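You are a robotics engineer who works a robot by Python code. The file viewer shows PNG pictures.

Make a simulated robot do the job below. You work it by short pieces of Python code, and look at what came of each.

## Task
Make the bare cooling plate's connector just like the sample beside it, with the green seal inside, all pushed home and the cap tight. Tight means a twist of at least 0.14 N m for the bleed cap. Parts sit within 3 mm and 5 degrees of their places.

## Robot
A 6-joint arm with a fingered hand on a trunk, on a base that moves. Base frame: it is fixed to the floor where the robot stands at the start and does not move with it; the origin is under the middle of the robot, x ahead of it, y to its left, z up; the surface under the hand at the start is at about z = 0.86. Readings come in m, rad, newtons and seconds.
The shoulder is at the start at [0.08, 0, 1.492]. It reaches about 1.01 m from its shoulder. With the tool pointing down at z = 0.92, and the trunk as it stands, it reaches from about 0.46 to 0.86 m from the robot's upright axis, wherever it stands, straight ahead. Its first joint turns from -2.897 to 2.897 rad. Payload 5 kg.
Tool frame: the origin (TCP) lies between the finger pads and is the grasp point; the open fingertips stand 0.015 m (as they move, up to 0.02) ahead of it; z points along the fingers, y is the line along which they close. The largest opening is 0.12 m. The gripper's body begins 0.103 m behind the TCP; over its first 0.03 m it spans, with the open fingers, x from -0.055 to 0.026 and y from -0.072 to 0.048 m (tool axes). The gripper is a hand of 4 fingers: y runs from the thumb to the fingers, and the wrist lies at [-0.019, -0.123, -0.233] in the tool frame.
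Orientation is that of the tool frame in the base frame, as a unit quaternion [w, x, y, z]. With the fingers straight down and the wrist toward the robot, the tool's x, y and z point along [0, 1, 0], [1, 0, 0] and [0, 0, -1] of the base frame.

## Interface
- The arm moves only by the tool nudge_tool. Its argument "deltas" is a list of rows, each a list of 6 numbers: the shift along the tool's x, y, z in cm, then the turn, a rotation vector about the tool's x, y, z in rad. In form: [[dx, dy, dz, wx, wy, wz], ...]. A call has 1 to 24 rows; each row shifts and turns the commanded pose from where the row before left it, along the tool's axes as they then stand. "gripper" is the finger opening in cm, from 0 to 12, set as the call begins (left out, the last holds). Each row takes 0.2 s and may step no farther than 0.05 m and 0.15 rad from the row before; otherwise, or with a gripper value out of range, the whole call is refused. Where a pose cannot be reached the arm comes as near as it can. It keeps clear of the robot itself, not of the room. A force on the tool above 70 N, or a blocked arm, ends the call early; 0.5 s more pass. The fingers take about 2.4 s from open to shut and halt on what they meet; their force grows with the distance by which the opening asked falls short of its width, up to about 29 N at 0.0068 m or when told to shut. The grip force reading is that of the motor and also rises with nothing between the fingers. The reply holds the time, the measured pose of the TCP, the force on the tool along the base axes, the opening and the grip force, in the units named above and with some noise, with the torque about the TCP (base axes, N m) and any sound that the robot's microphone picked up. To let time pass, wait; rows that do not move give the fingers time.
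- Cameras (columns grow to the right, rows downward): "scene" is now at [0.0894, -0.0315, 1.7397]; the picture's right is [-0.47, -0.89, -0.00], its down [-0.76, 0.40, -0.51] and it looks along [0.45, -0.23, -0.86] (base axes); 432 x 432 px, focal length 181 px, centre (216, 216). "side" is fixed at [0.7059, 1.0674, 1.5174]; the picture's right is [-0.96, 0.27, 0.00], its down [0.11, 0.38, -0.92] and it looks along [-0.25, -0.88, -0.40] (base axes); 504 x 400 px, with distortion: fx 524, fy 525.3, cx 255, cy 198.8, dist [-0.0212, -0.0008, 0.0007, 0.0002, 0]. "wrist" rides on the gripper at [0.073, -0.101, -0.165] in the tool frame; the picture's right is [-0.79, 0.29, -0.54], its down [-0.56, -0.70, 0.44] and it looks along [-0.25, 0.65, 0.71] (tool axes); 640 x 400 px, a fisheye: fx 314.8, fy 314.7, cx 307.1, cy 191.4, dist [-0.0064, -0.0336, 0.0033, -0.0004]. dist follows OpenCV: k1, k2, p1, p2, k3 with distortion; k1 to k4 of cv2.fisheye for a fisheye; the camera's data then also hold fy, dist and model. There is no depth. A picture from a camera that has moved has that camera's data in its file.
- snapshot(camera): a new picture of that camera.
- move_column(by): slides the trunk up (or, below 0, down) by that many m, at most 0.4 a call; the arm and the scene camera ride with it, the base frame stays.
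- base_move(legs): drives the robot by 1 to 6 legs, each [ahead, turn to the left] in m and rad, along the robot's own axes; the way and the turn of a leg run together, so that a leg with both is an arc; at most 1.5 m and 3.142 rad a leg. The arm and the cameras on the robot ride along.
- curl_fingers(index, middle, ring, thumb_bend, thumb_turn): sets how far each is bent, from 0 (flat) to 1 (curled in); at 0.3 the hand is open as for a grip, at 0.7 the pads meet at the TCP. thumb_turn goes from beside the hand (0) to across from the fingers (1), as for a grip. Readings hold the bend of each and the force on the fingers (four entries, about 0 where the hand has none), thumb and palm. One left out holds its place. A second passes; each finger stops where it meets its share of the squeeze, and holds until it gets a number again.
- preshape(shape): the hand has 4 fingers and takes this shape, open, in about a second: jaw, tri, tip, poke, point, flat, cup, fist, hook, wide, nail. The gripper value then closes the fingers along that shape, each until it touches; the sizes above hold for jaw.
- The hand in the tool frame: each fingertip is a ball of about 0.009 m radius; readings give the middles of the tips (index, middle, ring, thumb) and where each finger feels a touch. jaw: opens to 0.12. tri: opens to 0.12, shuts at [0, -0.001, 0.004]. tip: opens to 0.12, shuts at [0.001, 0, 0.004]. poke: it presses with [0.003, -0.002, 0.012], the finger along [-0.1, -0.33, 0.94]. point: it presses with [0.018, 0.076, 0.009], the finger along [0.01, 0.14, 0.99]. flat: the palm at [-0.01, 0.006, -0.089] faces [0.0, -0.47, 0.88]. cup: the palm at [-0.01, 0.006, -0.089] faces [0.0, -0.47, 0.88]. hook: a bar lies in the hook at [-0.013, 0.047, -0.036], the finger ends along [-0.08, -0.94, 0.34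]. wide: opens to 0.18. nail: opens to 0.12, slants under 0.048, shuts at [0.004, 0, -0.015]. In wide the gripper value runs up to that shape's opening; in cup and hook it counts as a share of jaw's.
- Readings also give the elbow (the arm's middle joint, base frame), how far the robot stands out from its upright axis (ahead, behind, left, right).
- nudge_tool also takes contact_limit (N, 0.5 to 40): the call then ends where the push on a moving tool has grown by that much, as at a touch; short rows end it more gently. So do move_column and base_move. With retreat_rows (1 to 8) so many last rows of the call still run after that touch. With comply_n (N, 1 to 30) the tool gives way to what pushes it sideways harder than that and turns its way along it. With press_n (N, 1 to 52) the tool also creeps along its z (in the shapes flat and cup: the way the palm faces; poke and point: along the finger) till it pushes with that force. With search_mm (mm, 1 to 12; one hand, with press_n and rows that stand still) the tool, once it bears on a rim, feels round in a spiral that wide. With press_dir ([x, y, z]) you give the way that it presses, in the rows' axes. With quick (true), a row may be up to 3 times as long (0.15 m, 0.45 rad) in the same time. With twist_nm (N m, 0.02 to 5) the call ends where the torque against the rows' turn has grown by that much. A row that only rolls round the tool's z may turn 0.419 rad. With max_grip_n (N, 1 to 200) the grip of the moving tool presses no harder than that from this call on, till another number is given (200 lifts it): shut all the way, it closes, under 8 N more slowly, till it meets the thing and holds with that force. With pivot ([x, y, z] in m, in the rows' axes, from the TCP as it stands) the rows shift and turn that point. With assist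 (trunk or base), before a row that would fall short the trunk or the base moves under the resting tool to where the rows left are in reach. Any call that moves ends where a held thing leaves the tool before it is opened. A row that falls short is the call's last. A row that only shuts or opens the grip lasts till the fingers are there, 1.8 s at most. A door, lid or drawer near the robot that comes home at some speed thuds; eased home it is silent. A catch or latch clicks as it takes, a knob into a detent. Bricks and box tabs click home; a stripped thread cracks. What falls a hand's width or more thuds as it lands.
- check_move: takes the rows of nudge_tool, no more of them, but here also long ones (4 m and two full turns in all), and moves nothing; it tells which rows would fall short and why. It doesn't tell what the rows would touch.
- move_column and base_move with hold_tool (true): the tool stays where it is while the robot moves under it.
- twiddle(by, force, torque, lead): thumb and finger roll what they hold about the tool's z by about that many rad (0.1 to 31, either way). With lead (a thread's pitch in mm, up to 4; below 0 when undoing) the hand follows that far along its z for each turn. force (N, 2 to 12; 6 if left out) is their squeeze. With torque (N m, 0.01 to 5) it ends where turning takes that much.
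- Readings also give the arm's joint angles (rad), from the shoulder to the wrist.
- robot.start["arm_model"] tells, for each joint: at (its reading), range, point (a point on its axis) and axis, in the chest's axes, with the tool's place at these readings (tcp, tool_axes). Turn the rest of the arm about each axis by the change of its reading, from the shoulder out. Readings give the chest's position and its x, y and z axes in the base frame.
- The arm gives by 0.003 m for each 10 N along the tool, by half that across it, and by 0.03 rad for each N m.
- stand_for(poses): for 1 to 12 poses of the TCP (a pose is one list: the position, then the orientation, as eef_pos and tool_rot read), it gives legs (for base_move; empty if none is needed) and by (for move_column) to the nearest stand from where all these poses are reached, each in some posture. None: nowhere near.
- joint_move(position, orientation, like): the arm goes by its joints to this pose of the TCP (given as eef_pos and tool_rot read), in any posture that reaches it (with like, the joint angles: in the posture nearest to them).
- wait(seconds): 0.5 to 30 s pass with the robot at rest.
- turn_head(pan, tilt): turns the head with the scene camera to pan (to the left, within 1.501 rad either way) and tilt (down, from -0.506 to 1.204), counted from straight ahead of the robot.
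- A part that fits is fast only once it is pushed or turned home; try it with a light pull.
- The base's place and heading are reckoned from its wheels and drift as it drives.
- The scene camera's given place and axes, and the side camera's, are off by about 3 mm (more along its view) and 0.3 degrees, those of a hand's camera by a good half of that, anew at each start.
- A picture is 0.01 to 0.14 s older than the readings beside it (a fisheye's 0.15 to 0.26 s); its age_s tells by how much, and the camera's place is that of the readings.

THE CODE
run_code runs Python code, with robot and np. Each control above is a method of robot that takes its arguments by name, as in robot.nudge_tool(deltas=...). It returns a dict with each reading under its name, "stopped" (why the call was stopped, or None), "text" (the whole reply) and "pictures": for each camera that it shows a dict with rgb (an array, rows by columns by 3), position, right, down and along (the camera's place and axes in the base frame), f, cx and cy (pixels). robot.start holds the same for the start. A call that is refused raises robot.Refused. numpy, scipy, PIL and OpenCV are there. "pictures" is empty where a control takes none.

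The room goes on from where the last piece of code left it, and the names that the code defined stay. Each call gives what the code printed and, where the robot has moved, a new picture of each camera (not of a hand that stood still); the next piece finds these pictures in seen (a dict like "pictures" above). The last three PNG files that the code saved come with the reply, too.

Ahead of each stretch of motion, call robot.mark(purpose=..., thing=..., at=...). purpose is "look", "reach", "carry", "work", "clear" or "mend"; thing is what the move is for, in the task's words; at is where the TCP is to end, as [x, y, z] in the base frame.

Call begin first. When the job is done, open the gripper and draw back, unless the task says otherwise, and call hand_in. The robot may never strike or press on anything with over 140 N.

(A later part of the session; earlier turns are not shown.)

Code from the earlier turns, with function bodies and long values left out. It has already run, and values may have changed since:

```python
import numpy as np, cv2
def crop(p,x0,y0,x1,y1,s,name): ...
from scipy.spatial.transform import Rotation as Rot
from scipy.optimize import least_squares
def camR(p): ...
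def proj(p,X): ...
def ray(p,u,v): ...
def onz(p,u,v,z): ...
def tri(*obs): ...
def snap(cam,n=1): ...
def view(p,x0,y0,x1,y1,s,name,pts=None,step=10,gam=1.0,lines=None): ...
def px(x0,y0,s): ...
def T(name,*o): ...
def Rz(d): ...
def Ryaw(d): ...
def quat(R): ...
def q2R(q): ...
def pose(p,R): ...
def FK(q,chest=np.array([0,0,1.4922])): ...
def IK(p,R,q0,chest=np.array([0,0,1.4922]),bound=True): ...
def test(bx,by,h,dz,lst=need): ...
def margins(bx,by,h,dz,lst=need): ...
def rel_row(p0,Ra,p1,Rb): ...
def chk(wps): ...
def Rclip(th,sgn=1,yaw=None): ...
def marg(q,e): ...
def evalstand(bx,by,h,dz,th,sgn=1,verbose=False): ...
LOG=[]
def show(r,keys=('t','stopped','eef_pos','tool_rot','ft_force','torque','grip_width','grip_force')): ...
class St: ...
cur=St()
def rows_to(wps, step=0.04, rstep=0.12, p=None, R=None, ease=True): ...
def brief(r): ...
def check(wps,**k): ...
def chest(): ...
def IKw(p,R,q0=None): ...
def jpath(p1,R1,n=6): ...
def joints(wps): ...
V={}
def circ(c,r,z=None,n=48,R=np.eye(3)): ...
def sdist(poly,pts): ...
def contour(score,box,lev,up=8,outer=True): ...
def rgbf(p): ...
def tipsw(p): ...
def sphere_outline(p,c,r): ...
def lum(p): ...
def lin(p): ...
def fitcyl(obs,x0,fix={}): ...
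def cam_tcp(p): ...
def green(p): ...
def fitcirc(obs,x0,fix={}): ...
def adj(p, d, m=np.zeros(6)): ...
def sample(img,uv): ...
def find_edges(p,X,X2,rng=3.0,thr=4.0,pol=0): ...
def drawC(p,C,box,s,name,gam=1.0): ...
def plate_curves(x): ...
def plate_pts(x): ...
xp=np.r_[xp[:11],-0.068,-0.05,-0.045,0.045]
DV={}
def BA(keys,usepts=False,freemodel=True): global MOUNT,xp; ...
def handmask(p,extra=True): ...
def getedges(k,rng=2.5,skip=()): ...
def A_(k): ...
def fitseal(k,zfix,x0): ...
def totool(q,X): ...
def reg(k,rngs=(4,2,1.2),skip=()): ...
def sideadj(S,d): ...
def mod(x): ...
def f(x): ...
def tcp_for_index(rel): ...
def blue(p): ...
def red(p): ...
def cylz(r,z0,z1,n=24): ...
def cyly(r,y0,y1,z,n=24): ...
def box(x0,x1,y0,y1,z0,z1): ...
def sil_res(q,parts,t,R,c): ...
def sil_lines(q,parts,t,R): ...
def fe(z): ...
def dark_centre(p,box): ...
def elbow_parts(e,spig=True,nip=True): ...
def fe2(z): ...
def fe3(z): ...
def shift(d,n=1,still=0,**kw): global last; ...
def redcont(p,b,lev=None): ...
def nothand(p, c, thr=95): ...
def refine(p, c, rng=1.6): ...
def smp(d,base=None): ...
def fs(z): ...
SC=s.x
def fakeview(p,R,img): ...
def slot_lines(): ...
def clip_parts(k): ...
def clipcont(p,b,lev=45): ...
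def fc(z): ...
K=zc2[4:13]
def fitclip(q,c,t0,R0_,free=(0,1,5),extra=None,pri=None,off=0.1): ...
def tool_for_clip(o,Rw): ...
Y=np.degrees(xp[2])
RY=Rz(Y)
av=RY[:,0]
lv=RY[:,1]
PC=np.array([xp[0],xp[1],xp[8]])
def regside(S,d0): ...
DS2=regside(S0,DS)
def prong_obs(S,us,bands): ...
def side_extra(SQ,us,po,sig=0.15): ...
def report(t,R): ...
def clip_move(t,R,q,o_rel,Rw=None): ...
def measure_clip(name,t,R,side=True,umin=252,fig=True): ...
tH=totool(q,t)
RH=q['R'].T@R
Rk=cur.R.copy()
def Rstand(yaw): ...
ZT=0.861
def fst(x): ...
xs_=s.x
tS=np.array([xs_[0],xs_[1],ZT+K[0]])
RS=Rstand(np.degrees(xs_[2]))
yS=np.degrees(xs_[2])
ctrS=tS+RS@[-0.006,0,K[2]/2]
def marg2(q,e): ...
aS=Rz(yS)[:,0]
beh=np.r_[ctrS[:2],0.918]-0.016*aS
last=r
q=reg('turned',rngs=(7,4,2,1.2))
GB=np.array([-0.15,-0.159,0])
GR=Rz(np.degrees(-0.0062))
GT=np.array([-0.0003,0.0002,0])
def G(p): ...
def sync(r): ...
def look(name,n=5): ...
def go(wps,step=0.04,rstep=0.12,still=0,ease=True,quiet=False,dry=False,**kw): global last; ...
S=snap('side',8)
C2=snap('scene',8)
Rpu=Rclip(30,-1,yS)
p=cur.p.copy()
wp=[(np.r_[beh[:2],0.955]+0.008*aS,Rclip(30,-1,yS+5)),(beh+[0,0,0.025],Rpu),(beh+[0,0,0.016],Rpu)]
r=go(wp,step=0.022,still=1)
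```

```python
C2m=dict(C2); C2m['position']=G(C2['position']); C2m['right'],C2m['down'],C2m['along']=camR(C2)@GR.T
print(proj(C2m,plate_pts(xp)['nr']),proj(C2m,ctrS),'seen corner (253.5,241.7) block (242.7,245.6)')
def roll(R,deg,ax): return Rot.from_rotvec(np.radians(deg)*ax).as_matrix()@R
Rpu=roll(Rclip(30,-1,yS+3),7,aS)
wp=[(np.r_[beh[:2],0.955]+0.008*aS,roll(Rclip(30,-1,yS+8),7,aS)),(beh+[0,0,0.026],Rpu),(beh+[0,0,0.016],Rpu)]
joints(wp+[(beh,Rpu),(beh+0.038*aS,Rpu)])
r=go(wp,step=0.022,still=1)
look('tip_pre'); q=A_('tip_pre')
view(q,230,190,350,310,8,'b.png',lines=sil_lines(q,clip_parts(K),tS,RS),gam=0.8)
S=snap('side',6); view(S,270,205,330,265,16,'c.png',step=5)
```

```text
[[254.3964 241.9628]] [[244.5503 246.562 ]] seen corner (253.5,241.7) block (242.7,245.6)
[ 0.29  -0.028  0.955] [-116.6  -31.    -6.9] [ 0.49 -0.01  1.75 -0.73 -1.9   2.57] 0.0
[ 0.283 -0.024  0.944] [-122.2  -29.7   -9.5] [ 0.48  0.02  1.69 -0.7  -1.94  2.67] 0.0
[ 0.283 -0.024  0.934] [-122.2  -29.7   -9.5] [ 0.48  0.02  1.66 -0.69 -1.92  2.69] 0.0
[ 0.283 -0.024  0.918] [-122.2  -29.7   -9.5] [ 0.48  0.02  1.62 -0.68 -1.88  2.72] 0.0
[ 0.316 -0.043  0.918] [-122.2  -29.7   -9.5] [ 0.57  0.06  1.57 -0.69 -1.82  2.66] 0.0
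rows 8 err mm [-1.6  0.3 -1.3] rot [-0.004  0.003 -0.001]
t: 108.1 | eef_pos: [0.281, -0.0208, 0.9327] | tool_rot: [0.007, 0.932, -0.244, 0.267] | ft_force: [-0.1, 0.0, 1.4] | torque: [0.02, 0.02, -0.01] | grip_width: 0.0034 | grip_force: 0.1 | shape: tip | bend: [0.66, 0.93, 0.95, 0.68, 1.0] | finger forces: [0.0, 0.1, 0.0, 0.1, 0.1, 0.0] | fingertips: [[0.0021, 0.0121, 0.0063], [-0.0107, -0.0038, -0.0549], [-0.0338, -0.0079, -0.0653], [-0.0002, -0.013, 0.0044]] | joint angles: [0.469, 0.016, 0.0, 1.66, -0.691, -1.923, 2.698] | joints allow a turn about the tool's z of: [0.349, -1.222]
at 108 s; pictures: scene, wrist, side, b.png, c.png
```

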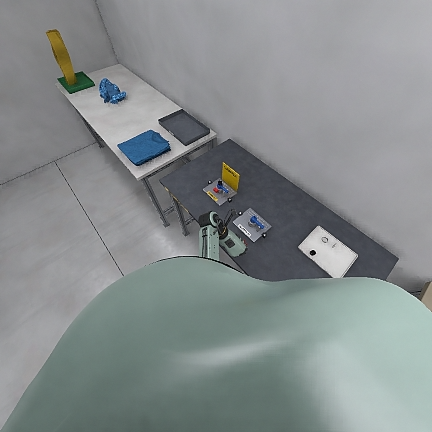

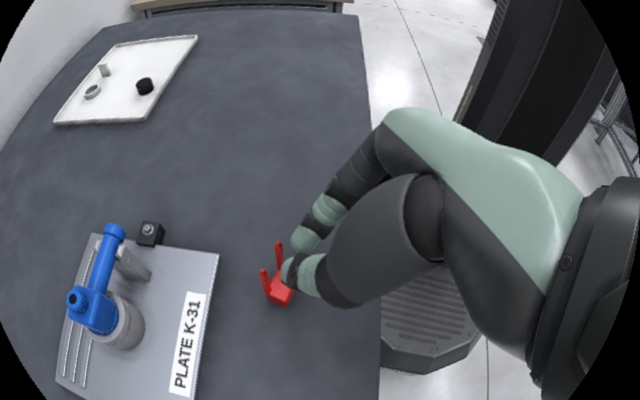

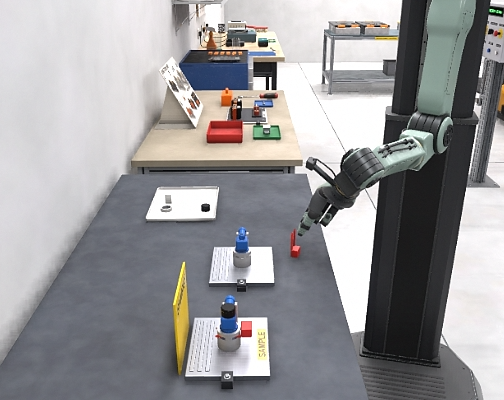

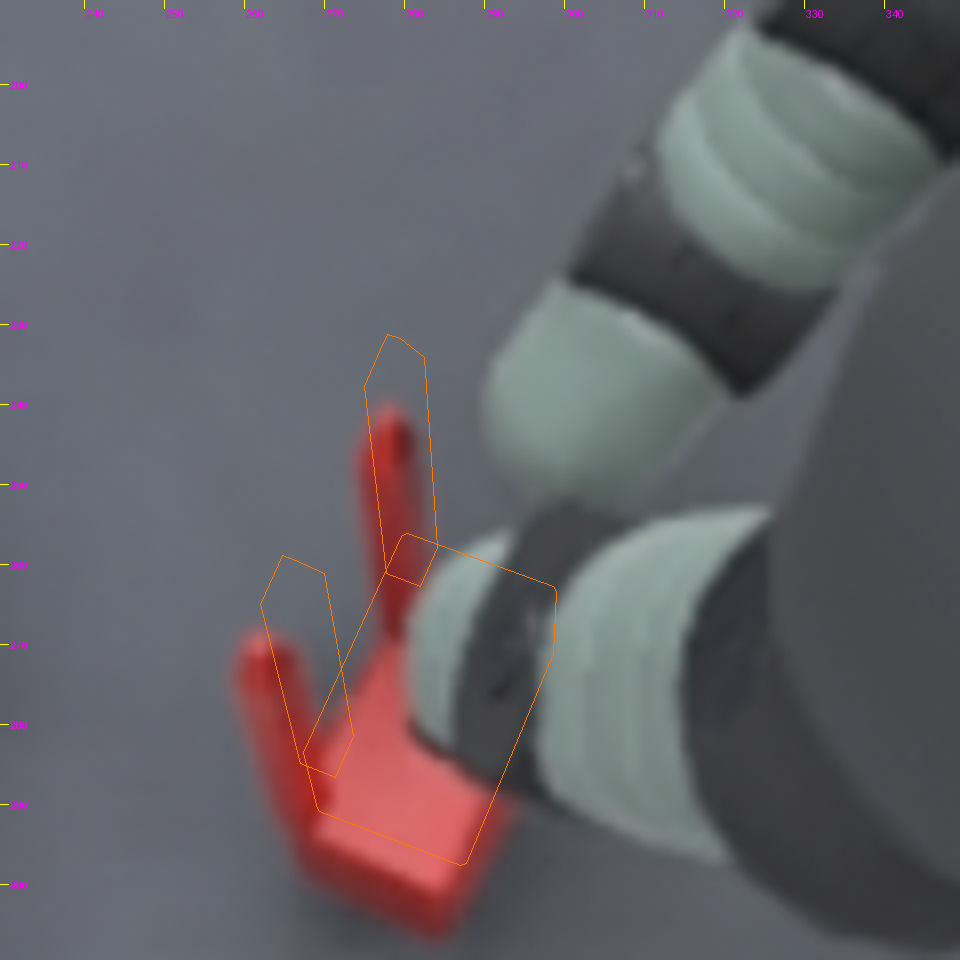

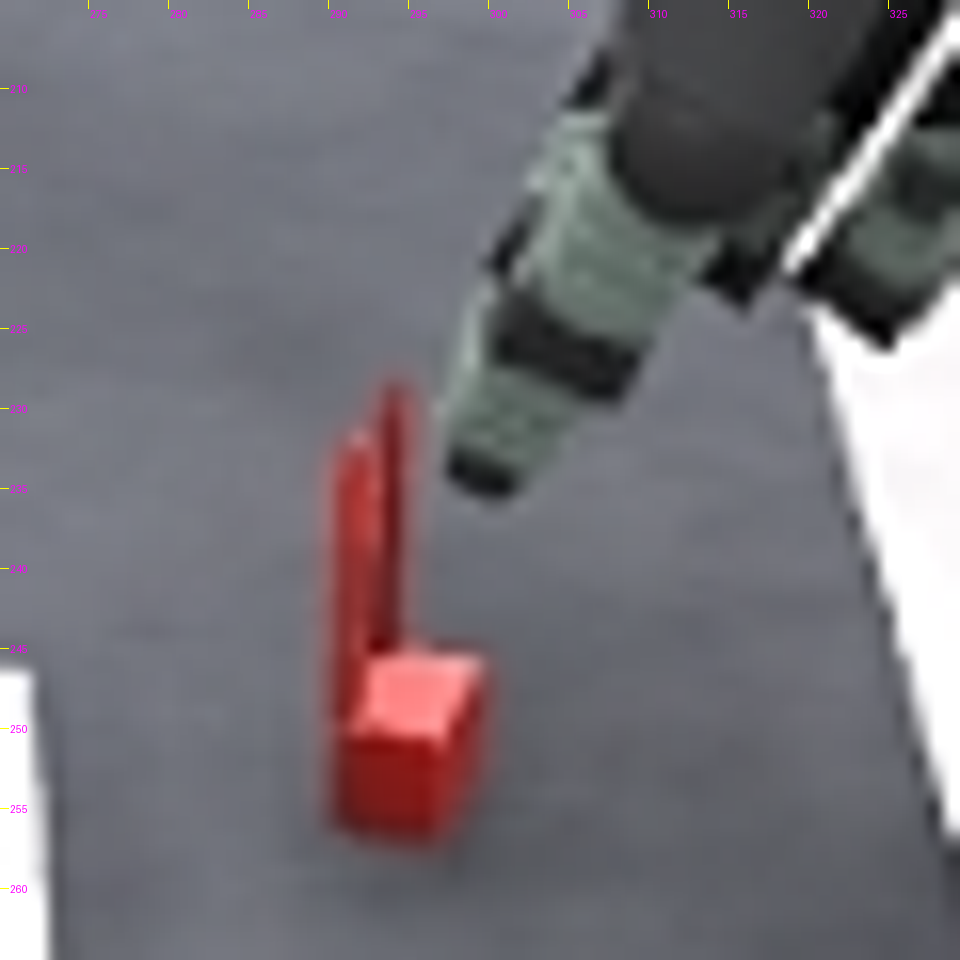

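```python
q=reg('tip_pre')
c=contour(red(q),(252,234,300,312),50); c=c[~((c[:,0]>279)&(c[:,1]>255)&(c[:,1]<290))]
def fst(x): return sil_res(q,clip_parts(K),np.array([x[0],x[1],ZT+K[0]]),Rstand(np.degrees(x[2])),c)-0.2
s=least_squares(fst,[xs_[0]+0.004,xs_[1]+0.006,xs_[2]],loss='soft_l1',f_scale=0.3,x_scale=1e-3); xs_=s.x; yS=np.degrees(xs_[2]); print(xs_[:2],yS,np.median(abs(s.fun)))
tS=np.array([xs_[0],xs_[1],ZT+K[0]]); RS=Rstand(yS); aS=Rz(yS)[:,0]; lS=Rz(yS)[:,1]; ctrS=tS+RS@[-0.006,0,K[2]/2]
view(q,240,220,320,320,9,'a.png',lines=sil_lines(q,clip_parts(K),tS,RS),gam=0.8)
piv=tS.copy(); piv[2]=ZT
for sg in (-1,1):
    o=RY.T@(piv+sg*K[4]*lS-PC); d=RY.T@aS; u=(xp[3]-o[0])/d[0]; print('prong',sg,'meets plate edge after',u,'at l',o[1]+u*d[1],'edge',xp[5])
print(Rz(-yS)@(q['tcp']-ctrS))
```

```text
tip_pre corr [-0.0002 -0.0021  0.0001 -0.0013 -0.0008 -0.0038] res 0.39 tcp [ 0.2826 -0.0252  0.934 ]
[ 0.3062 -0.0319] -35.223441552376244 0.2698614899856011
prong -1 meets plate edge after 0.058273089835005835 at l -0.09615060449724049 edge -0.08453511311124579
prong 1 meets plate edge after 0.05000257157853191 at l -0.0717549359106202 edge -0.08453511311124579
[-0.0144 -0.0082  0.0597]
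at 108 s; pictures: a.png
```

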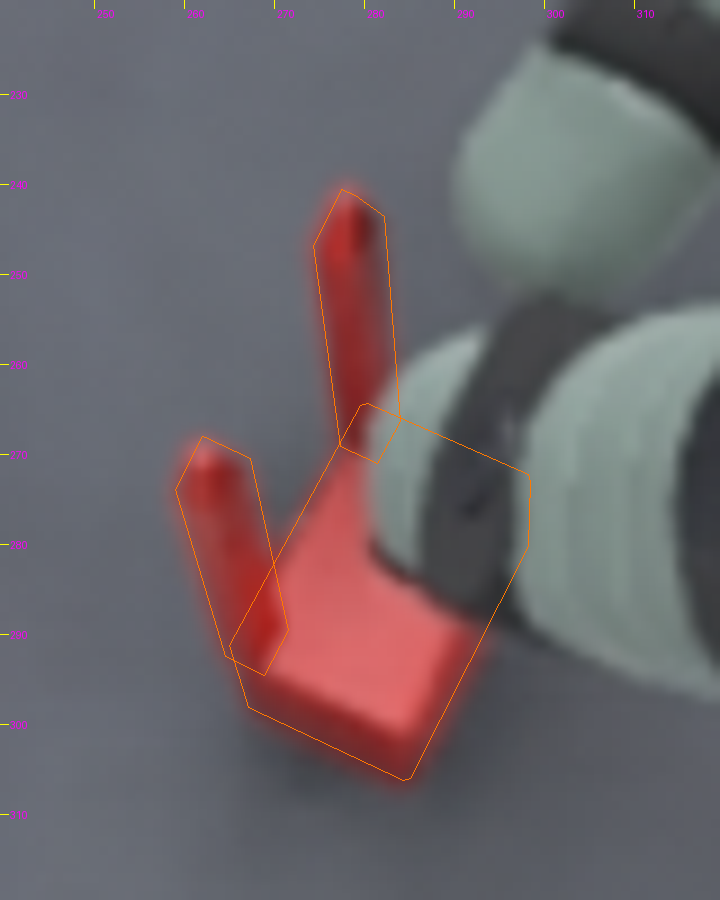

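```python
off=cur.p-q['tcp']
Rpu=roll(Rclip(30,-1,yS+2),6,aS)
b0=np.r_[ctrS[:2],0.918]+0.0015*lS+off
joints([(b0-0.012*aS,Rpu),(b0+0.026*aS,Rpu)])
r=go([(b0-0.0125*aS+[0,0,0.004],Rpu),(b0-0.008*aS,Rpu),(b0+0.026*aS+[0,0,-0.002],Rpu)],step=0.0035,contact_limit=4,still=2)
look('tipped'); q=reg('tipped')
view(q,190,200,350,340,6.5,'a.png',gam=0.8)
S=snap('side',8); view(S,255,215,315,270,16,'b.png',step=5)
```

```text
[ 0.291 -0.017  0.918] [-128.1  -28.1  -13.1] [ 0.48  0.09  1.53 -0.67 -1.94  2.8 ] 0.0
[ 0.322 -0.039  0.918] [-128.1  -28.1  -13.1] [ 0.57  0.13  1.48 -0.68 -1.88  2.74] 0.0
rows 19 err mm [0.5 0.1 0.7] rot [-0.     0.002 -0.003]
t: 112.0 | eef_pos: [0.3218, -0.0361, 0.9167] | tool_rot: [0.026, 0.921, -0.287, 0.263] | ft_force: [-0.4, -0.2, 0.1] | mean force: [-0.02, 0.2, -0.23] | torque: [0.0, 0.02, 0.0] | grip_width: 0.0034 | grip_force: 0.0 | shape: tip | bend: [0.66, 0.93, 0.95, 0.68, 1.0] | finger forces: [0.0, 0.1, 0.0, 0.1, 0.0, 0.1] | fingertips: [[0.0021, 0.0121, 0.0063], [-0.0107, -0.0038, -0.0549], [-0.0338, -0.0079, -0.0653], [-0.0002, -0.013, 0.0044]] | joint angles: [0.559, 0.129, 0.0, 1.471, -0.681, -1.881, 2.744] | joints allow a turn about the tool's z of: [0.349, -1.745]
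tipped corr [-0.0003 -0.0023 -0.0001 -0.0008  0.002  -0.0023] res 0.43 tcp [ 0.3224 -0.0406  0.9167]
at 112 s; pictures: scene, wrist, side, a.png, b.png
```

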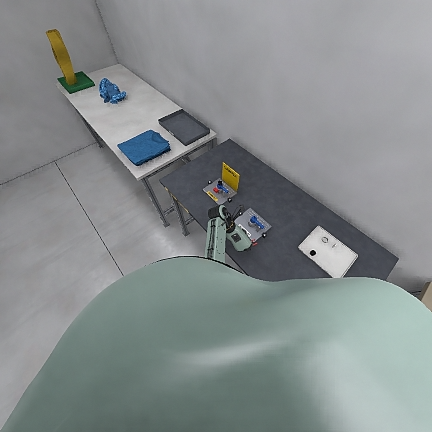

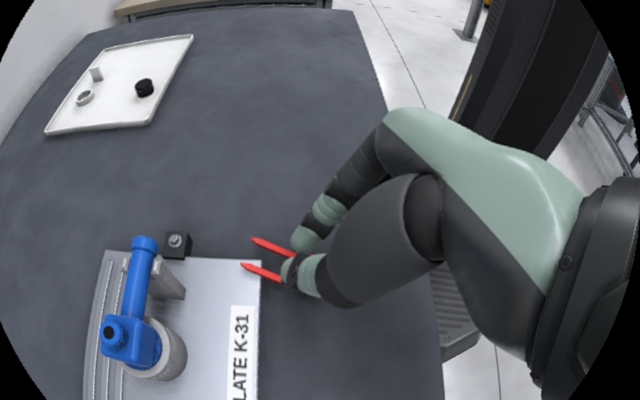

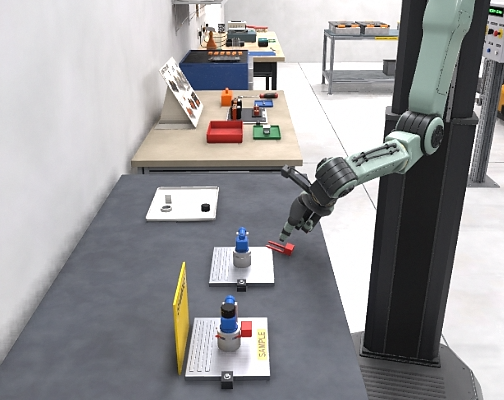

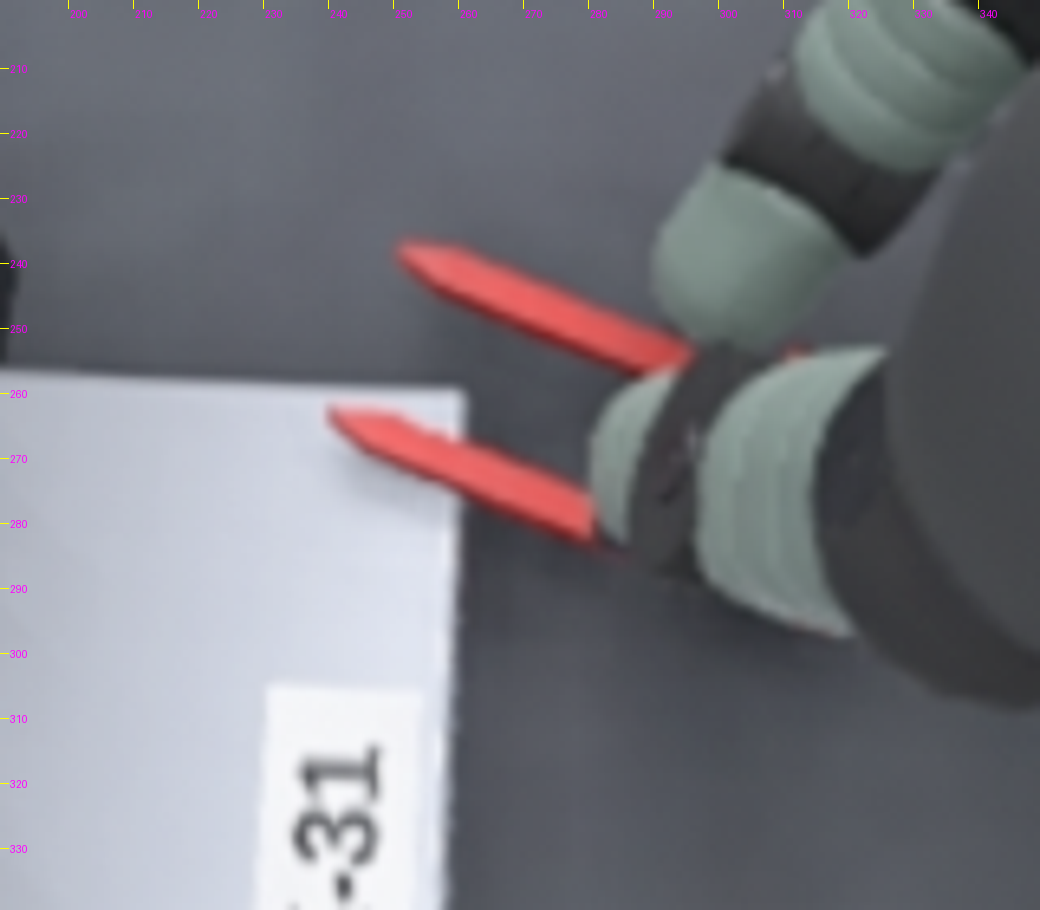

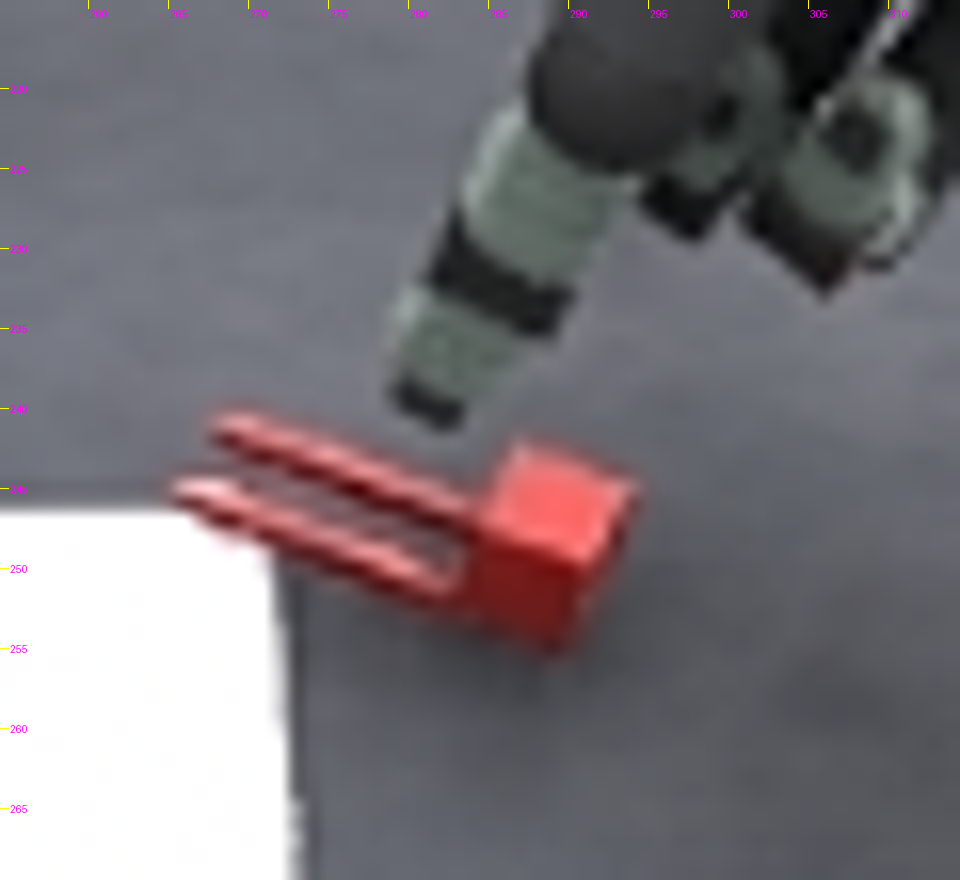

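```python
SQ=sideadj(S,DS2)
def lying(x):
    R=Rz(np.degrees(x[2]))@Rot.from_euler('y',-x[3]).as_matrix(); return np.array([x[0],x[1],ZT])+R@[K[0],0,0],R
def allcont(p,b,lev):
    x0,y0,x1,y1=b; up=8
    s=cv2.resize(red(p)[y0:y1,x0:x1].astype(np.float32),None,fx=up,fy=up,interpolation=cv2.INTER_CUBIC)
    cs,_=cv2.findContours((s>lev).astype(np.uint8),cv2.RETR_EXTERNAL,cv2.CHAIN_APPROX_NONE)
    return np.concatenate([((c[:,0,:]+.5)/up-.5+[x0,y0])[::4] for c in cs if cv2.contourArea(c)>600])
cw=allcont(q,(232,230,300,290),50); cw=cw[cw[:,0]<np.where(cw[:,1]>258,278,286)]
cs=allcont(SQ,(262,237,298,259),55)
def fl(x):
    t,R=lying(x); P=clip_parts(K); return np.r_[sil_res(q,P,t,R,cw)-0.15,sil_res(SQ,P,t,R,cs)-0.2]
s=least_squares(fl,[xs_[0],xs_[1],xs_[2],0.24],loss='soft_l1',f_scale=0.3,x_scale=1e-3); xl=s.x; print(xl[:2],np.degrees(xl[2:]),np.median(abs(s.fun)))
tL,RL=lying(xl); yL=np.degrees(xl[2])
Rg=Rclip(35,-1,yL)
cpt=tL+RL@[-0.0105,0,0.0115]; print(cpt)
CT2=np.array([0.0015,-0.0005,0.004])
off=cur.p-q['tcp']
gc=cpt-Rg@CT2; gc[2]=ZT+0.0163; gc=gc+off
joints([(gc+[0,0,0.02],Rg),(gc,Rg),(gc+[0,0,0.03],Rg)])
robot.mark(purpose='mend',thing='red clip',at=gc.tolist())
r=go([(gc+[0,0,0.031],roll(Rg,3,aS)),(gc+[0,0,0.022],Rg)],step=0.005,rstep=0.04,gripper=3.9,still=2)
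look('clip2_hi'); q=reg('clip2_hi')
view(q,200,200,350,330,7,'a.png',lines=sil_lines(q,clip_parts(K),tL,RL),gam=0.8)
```

```text
[ 0.3064 -0.0365] [-31.8455  17.0142] 0.19872307889869173
[ 0.3107 -0.0391  0.8746]
[ 0.307 -0.036  0.897] [-127.2  -29.2  -20.3] [ 0.49  0.13  1.34 -0.77 -1.87  2.84] 0.0
[ 0.307 -0.036  0.877] [-127.2  -29.2  -20.3] [ 0.49  0.15  1.26 -0.76 -1.82  2.89] 0.0
[ 0.307 -0.036  0.907] [-127.2  -29.2  -20.3] [ 0.49  0.13  1.37 -0.78 -1.89  2.82] 0.0
rows 9 err mm [0.1 0.1 0.3] rot [ 0.     0.001 -0.002]
t: 113.9 | eef_pos: [0.3063, -0.0333, 0.899] | tool_rot: [0.082, 0.918, -0.26, 0.289] | ft_force: [0.8, 0.6, -0.3] | mean force: [-0.04, 0.07, 0.06] | torque: [-0.01, 0.0, 0.03] | grip_width: 0.0367 | grip_force: 0.1 | shape: tip | bend: [0.57, 0.93, 0.95, 0.58, 1.0] | finger forces: [0.0, 0.0, 0.1, 0.0, 0.0, 0.1] | fingertips: [[0.0001, 0.0278, 0.0051], [-0.0107, -0.0038, -0.0549], [-0.0338, -0.0079, -0.0653], [-0.0002, -0.0293, 0.0041]] | joint angles: [0.478, 0.136, 0.0, 1.344, -0.77, -1.874, 2.84] | joints allow a turn about the tool's z of: [0.175, -1.745]
clip2_hi corr [-0.0003 -0.0024  0.0007 -0.0003 -0.0002 -0.0022] res 0.25 tcp [ 0.3074 -0.0379  0.8992]
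at 114 s; pictures: scene, wrist, side, a.png
```

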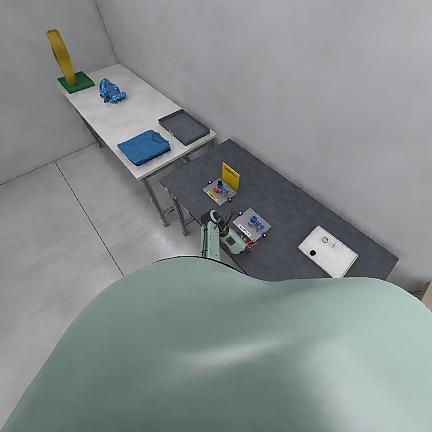

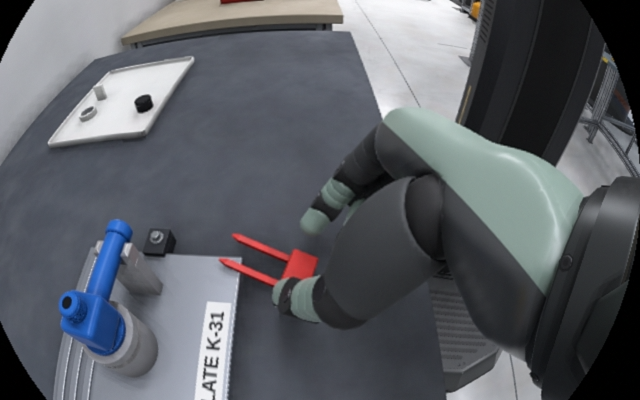

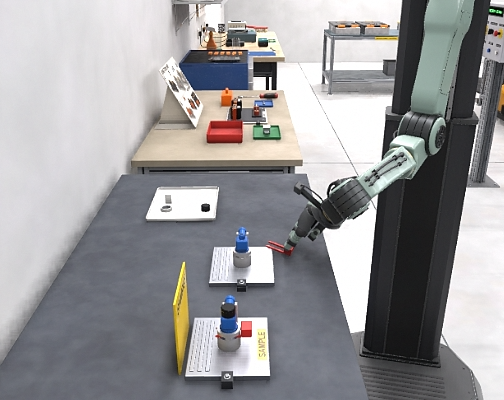

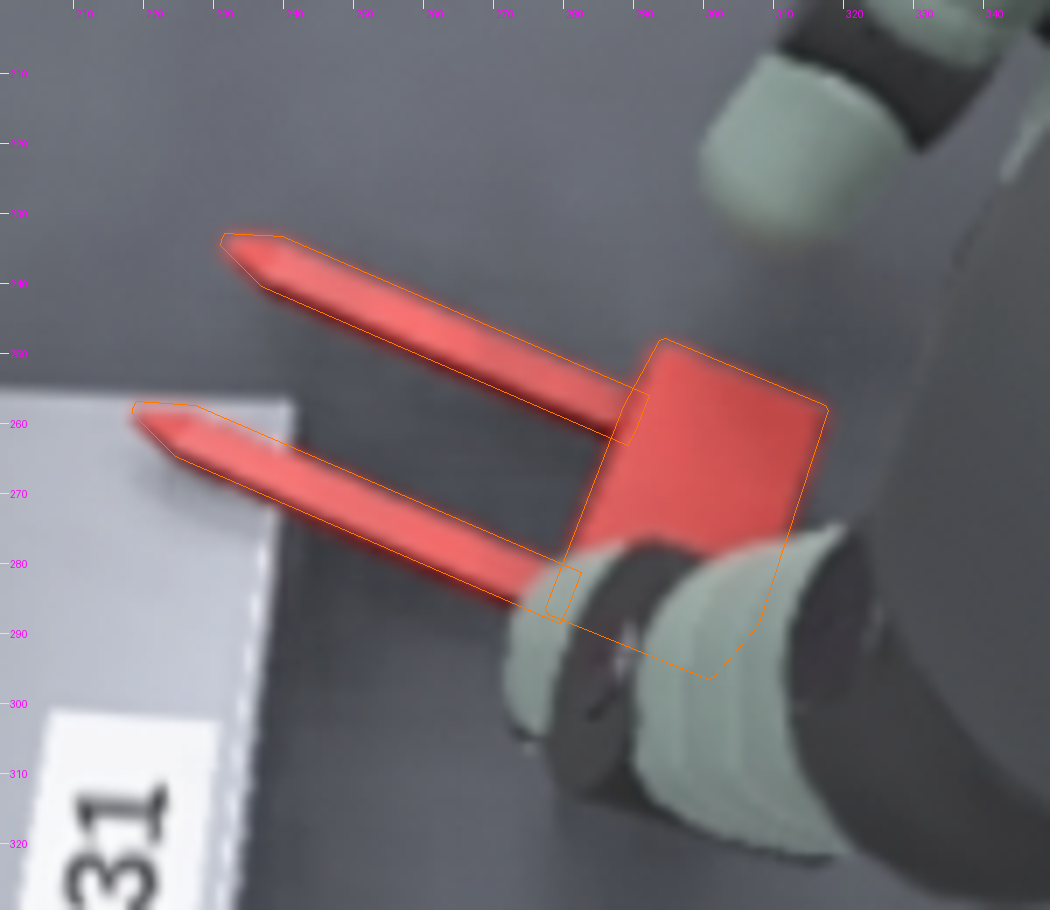

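```python
print('first grip: pad point in the clip frame',RH.T@(np.array([0.001,0,0.004])-tH))
c=allcont(q,(212,226,322,290),50); c=c[~((c[:,0]>270)&(c[:,1]>274))]
s=least_squares(lambda x:np.r_[sil_res(q,clip_parts(K),*lying(x),c)-0.15,(x[3]-xl[3])/0.005],xl,loss='soft_l1',f_scale=0.3,x_scale=1e-3); xl=s.x; print(xl[:2],np.degrees(xl[2:]))
tL,RL=lying(xl); cpt=tL+RL@[-0.0118,0,0.0115]
g2=cpt-q['R']@np.array([0.001,-0.0005,0.004]); g2[2]=ZT+0.0163
tg=cur.p+(g2-q['tcp']); print(tg-cur.p)
r=go([(tg+[0,0,0.012],Rg),(tg+[0,0,0.003],Rg)],step=0.006,ease=False,contact_limit=4)
if not r['stopped']:
    r=go([(tg+[0,0,-0.004],Rg)],step=0.001,ease=False,contact_limit=2)
look('clip2_lo'); q=reg('clip2_lo')
print('pad point in clip frame',RL.T@(q['tcp']+q['R']@[0.001,0,0.004]-tL))
view(q,200,190,350,320,7,'a.png',lines=sil_lines(q,clip_parts(K),tL,RL),gam=0.8)
S=snap('side',8); view(S,255,215,315,270,16,'b.png',step=5)
```

```text
first grip: pad point in the clip frame [-0.0107 -0.0015  0.0099]
[ 0.3065 -0.0364] [-31.3134  17.6285]
[-0.0007  0.0008 -0.0219]
rows 4 err mm [-0.9 -0.5  0.9] rot [ 0.     0.001 -0.002]
t: 115.1 | eef_pos: [0.3046, -0.0331, 0.8806] | tool_rot: [0.082, 0.918, -0.26, 0.289] | ft_force: [-0.3, -0.6, 0.5] | torque: [0.0, -0.03, -0.01] | grip_width: 0.0367 | grip_force: 0.0 | shape: tip | bend: [0.57, 0.93, 0.95, 0.58, 1.0] | finger forces: [0.1, 0.0, 0.0, 0.0, 0.0, 0.0] | fingertips: [[0.0001, 0.0278, 0.0051], [-0.0107, -0.0038, -0.0549], [-0.0338, -0.0079, -0.0653], [-0.0002, -0.0293, 0.0041]] | joint angles: [0.475, 0.145, 0.0, 1.276, -0.756, -1.834, 2.885] | joints allow a turn about the tool's z of: [0.175, -1.745]
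rows 7 err mm [ 0.5 -1.2  2.5] rot [ 0.005  0.001 -0.003]
t: 116.8 | eef_pos: [0.306, -0.0338, 0.8752] | tool_rot: [0.08, 0.918, -0.261, 0.288] | ft_force: [0.0, -0.7, -0.7] | torque: [-0.04, 0.01, 0.03] | grip_width: 0.0386 | grip_force: 0.0 | shape: tip | bend: [0.57, 0.93, 0.95, 0.57, 1.0] | finger forces: [0.1, 0.0, 0.0, 0.0, 0.3, 0.0] | fingertips: [[0.0001, 0.0278, 0.0051], [-0.0107, -0.0038, -0.0549], [-0.0338, -0.0079, -0.0653], [-0.0002, -0.0293, 0.0041]] | touch: [-, -, -, [-0.0069, -0.0325, 0.0149]] | joint angles: [0.476, 0.148, 0.0, 1.26, -0.754, -1.824, 2.894] | joints allow a turn about the tool's z of: [0.175, -1.745] | stopped in row 6: the force on the tool changed by as much as was asked; the commanded pose now lies on the row's line, as far along as the tool got
clip2_lo corr [ 0.0007 -0.0009 -0.0004  0.001   0.001  -0.0022] res 0.42 tcp [ 0.3063 -0.0369  0.8768]
pad point in clip frame [-0.0123 -0.0006  0.0115]
at 117 s; pictures: scene, wrist, side, a.png, b.png
```

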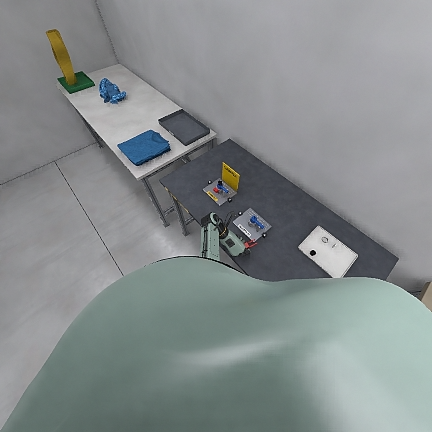

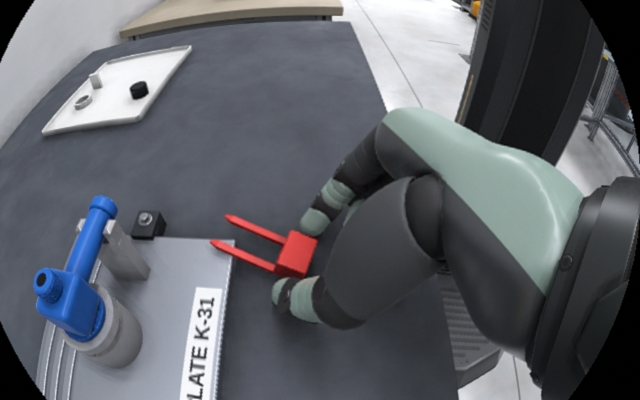

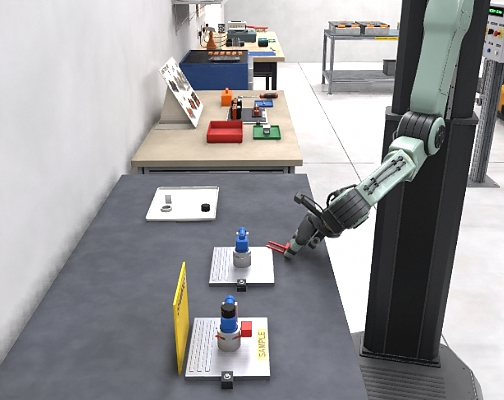

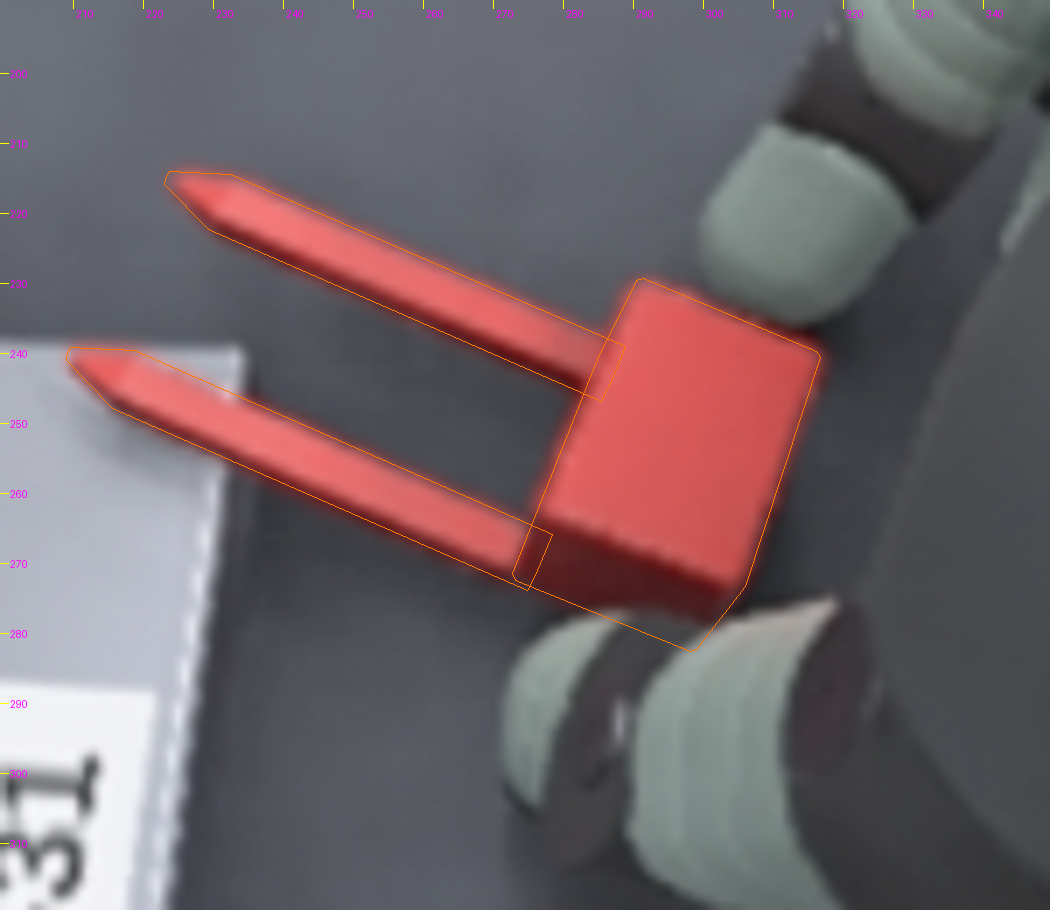

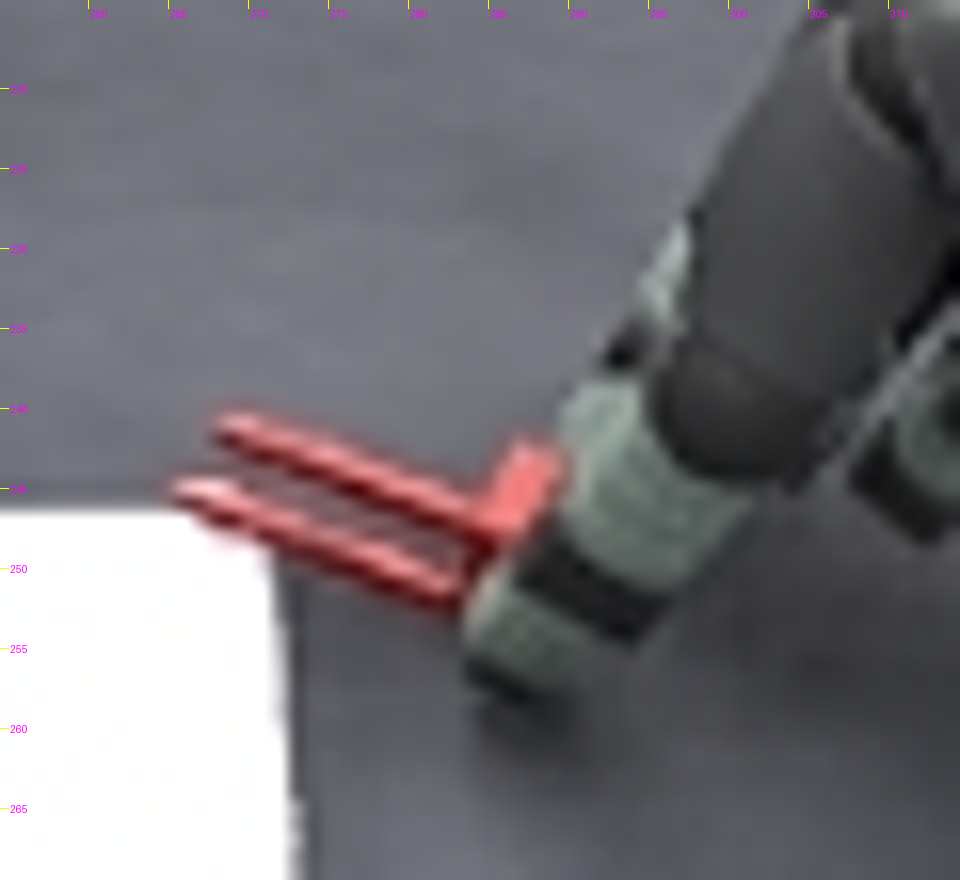

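```python
cur.R=Rg
r=go([(cur.p+0.0004*aS+[0,0,0.0002],Rg)],gripper=0,max_grip_n=27,still=6)
look('clip2_grip'); q=reg('clip2_grip')
c=allcont(q,(200,205,325,290),50); c=c[~((c[:,0]>268)&(c[:,1]>260))]
t,R,s=fitclip(q,c,tL,RL,free=range(6),pri=lambda t,R,x:np.r_[x[:3]/0.002,x[3:]/0.04],off=-0.15)
tH=totool(q,t); RH=q['R'].T@R
print('pad point in clip frame',RH.T@(np.array([0.001,0,0.004])-tH),'change',RL.T@(t-tL),np.degrees(Rot.from_matrix(RL.T@R).as_rotvec()))
view(q,200,190,350,320,7,'a.png',lines=sil_lines(q,clip_parts(K),t,R),gam=0.8)
S=snap('side',8); view(sideadj(S,DS2),255,215,315,270,16,'b.png',step=5,lines=sil_lines(sideadj(S,DS2),clip_parts(K),t,R))
o_pre=PC+RY@[-0.0188-K[3]-0.008,0,-0.0105]
pp,Rp=tool_for_clip(o_pre,RY); ph,_=tool_for_clip(PC+RY@[SC[0],0,SC[1]],RY); joints([(pp,Rp),(ph,Rp)])
```

```text
rows 7 err mm [-0.1  0.3 -0.4] rot [ 0.005  0.001 -0.003]
t: 119.2 | eef_pos: [0.3062, -0.0337, 0.875] | tool_rot: [0.08, 0.918, -0.261, 0.288] | ft_force: [0.5, 0.1, 0.2] | mean force: [-0.05, -0.13, 0.17] | torque: [-0.02, -0.03, 0.02] | grip_width: 0.0221 | grip_force: 27.2 | shape: tip | bend: [0.63, 1.0, 1.0, 0.62, 1.0] | finger forces: [23.7, 0.0, 0.1, 0.0, 23.5, 0.0] | fingertips: [[0.0075, 0.019, 0.0053], [-0.0106, -0.0028, -0.0692], [-0.0334, -0.0059, -0.0778], [0.0021, -0.0197, 0.0025]] | touch: [[0.0061, 0.0134, 0.0051], -, -, [0.0039, -0.0133, 0.0029]] | joint angles: [0.476, 0.148, 0.0, 1.258, -0.754, -1.824, 2.894] | joints allow a turn about the tool's z of: [0.175, -1.745]
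clip2_grip corr [ 0.0006 -0.001  -0.0002  0.0007  0.0008 -0.002 ] res 0.29 tcp [ 0.3064 -0.0369  0.8769]
pad point in clip frame [-0.0122  0.0016  0.0119] change [ 0.0001 -0.0016 -0.0003] [-0.0716 -0.0832  2.7157]
[0.359 0.023 0.916] [-109.7  -16.1   -6. ] [ 0.53  0.31  1.27 -0.64 -1.89  2.44] 0.0
[0.409 0.01  0.916] [-109.7  -16.1   -6. ] [ 0.6   0.41  1.1  -0.65 -1.8   2.41] 0.0
at 119 s; pictures: scene, wrist, side, a.png, b.png
```

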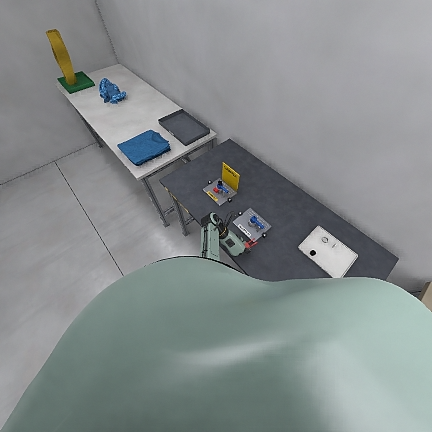

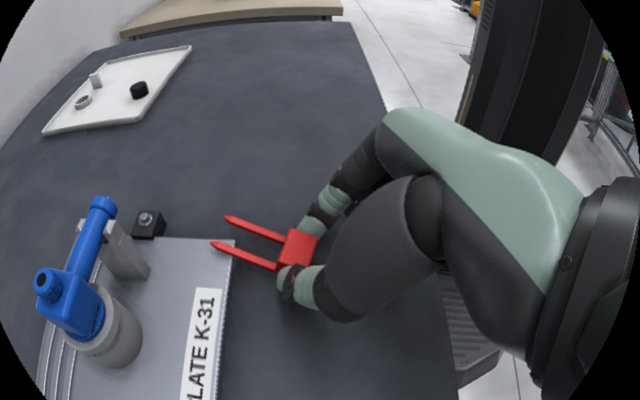

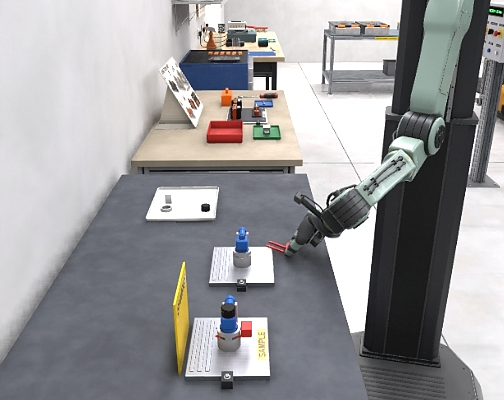

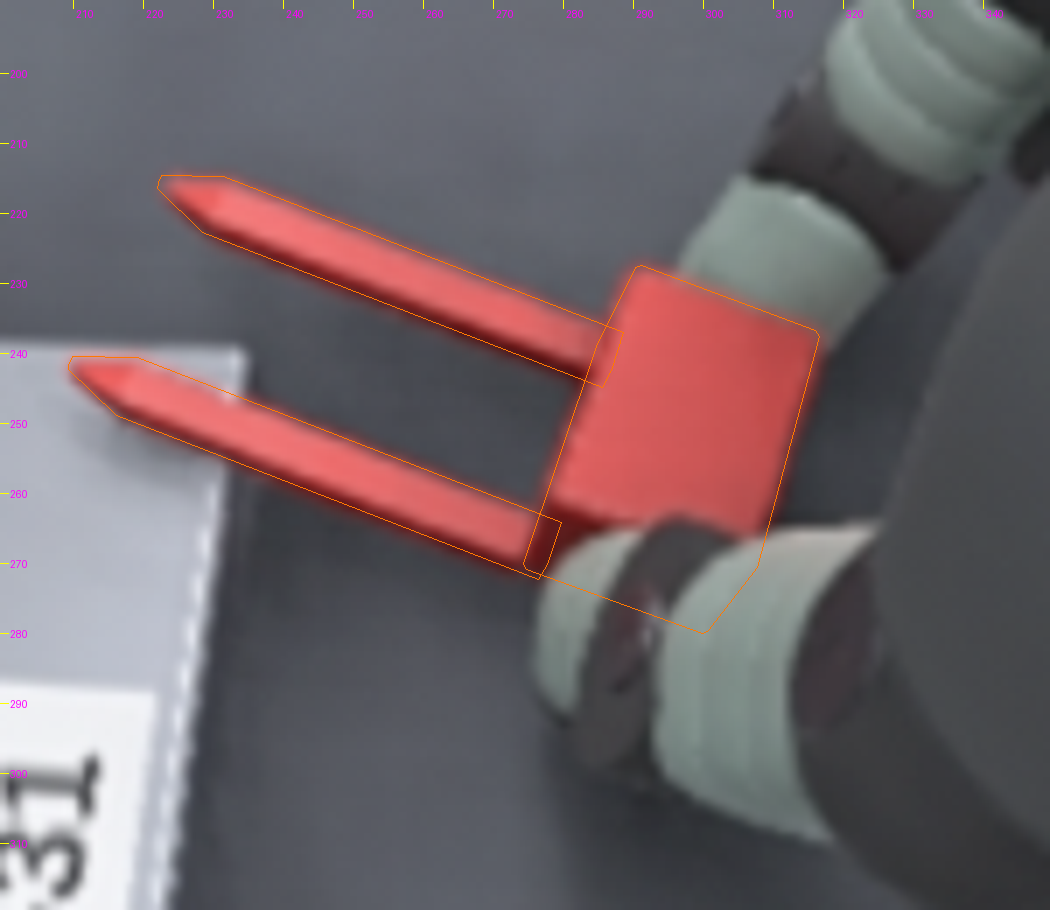

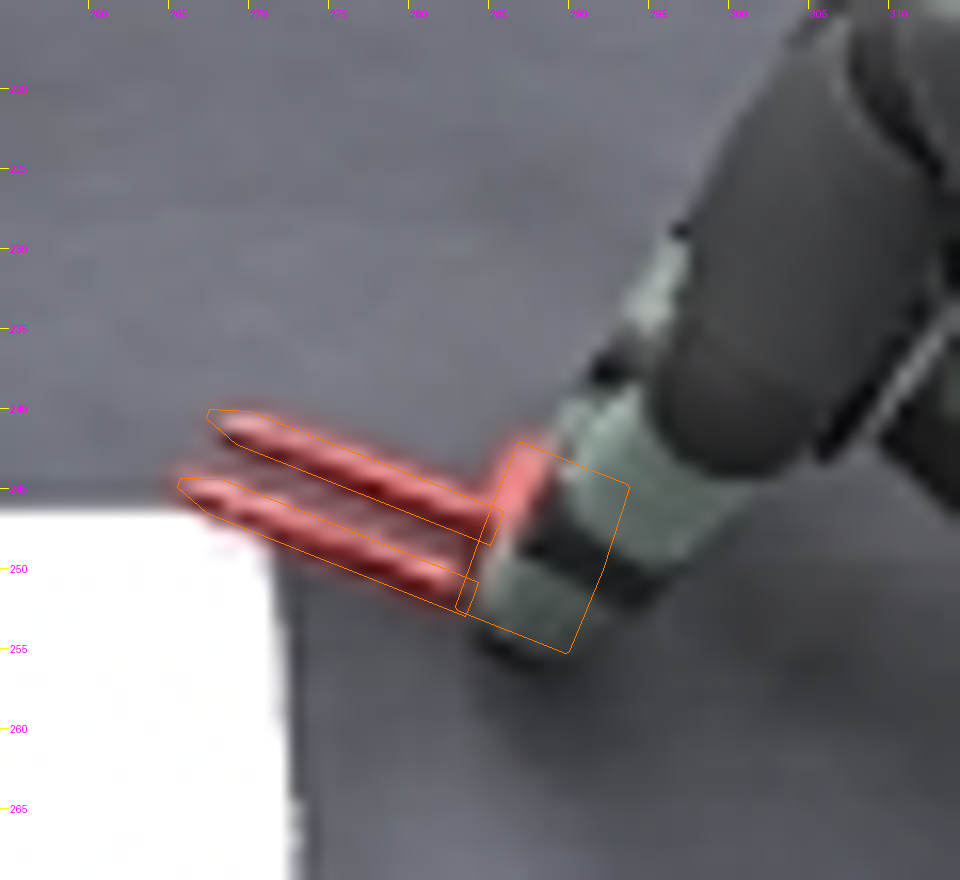

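```python
r=go([(cur.p,Rg)],max_grip_n=21,still=3)
look('clip2_grip2'); q=reg('clip2_grip2')
c=allcont(q,(200,205,325,290),50); c=c[~((c[:,0]>268)&(c[:,1]>260))]
t,R,s=fitclip(q,c,t,R,free=range(6),pri=lambda t,R,x:np.r_[x[:3]/0.002,x[3:]/0.04],off=-0.15)
tH=totool(q,t); RH=q['R'].T@R
tch=np.array([x for x in r['touch'] if x is not None and len(np.atleast_1d(x))==3]) if 'touch' in r else None
print(r.get('touch')); print([RH.T@(x-tH) for x in tch])
view(q,200,190,350,320,7,'a.png',lines=sil_lines(q,clip_parts(K),t,R),gam=0.8)
```

```text
rows 4 err mm [-0.   0.3 -0.3] rot [ 0.003  0.004 -0.002]
t: 120.5 | eef_pos: [0.3063, -0.0337, 0.8751] | tool_rot: [0.081, 0.918, -0.26, 0.287] | ft_force: [-0.2, -1.2, 0.5] | mean force: [-0.01, -0.02, 0.61] | torque: [-0.01, -0.06, -0.03] | grip_width: 0.0221 | grip_force: 20.4 | shape: tip | bend: [0.62, 1.0, 1.0, 0.63, 0.97] | finger forces: [19.3, 0.1, 0.0, 0.0, 19.3, 0.0] | fingertips: [[0.0008, 0.0196, 0.0045], [-0.0106, -0.0028, -0.0692], [-0.0322, -0.0059, -0.0772], [0.0086, -0.02, 0.0036]] | touch: [[0.0031, 0.0143, 0.005], -, -, [0.0065, -0.0136, 0.0026]] | joint angles: [0.476, 0.148, 0.0, 1.258, -0.754, -1.824, 2.894] | joints allow a turn about the tool's z of: [0.175, -1.745]
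clip2_grip2 corr [ 0.0005 -0.0011 -0.0002  0.0007  0.001  -0.0018] res 0.37 tcp [ 0.3063 -0.037   0.8769]
[[0.0031, 0.0143, 0.005], None, None, [0.0065, -0.0136, 0.0026]]
[array([-0.0115, -0.0139,  0.0103]), array([-0.0169,  0.0138,  0.0112])]
at 120 s; pictures: scene, wrist, side, a.png
```

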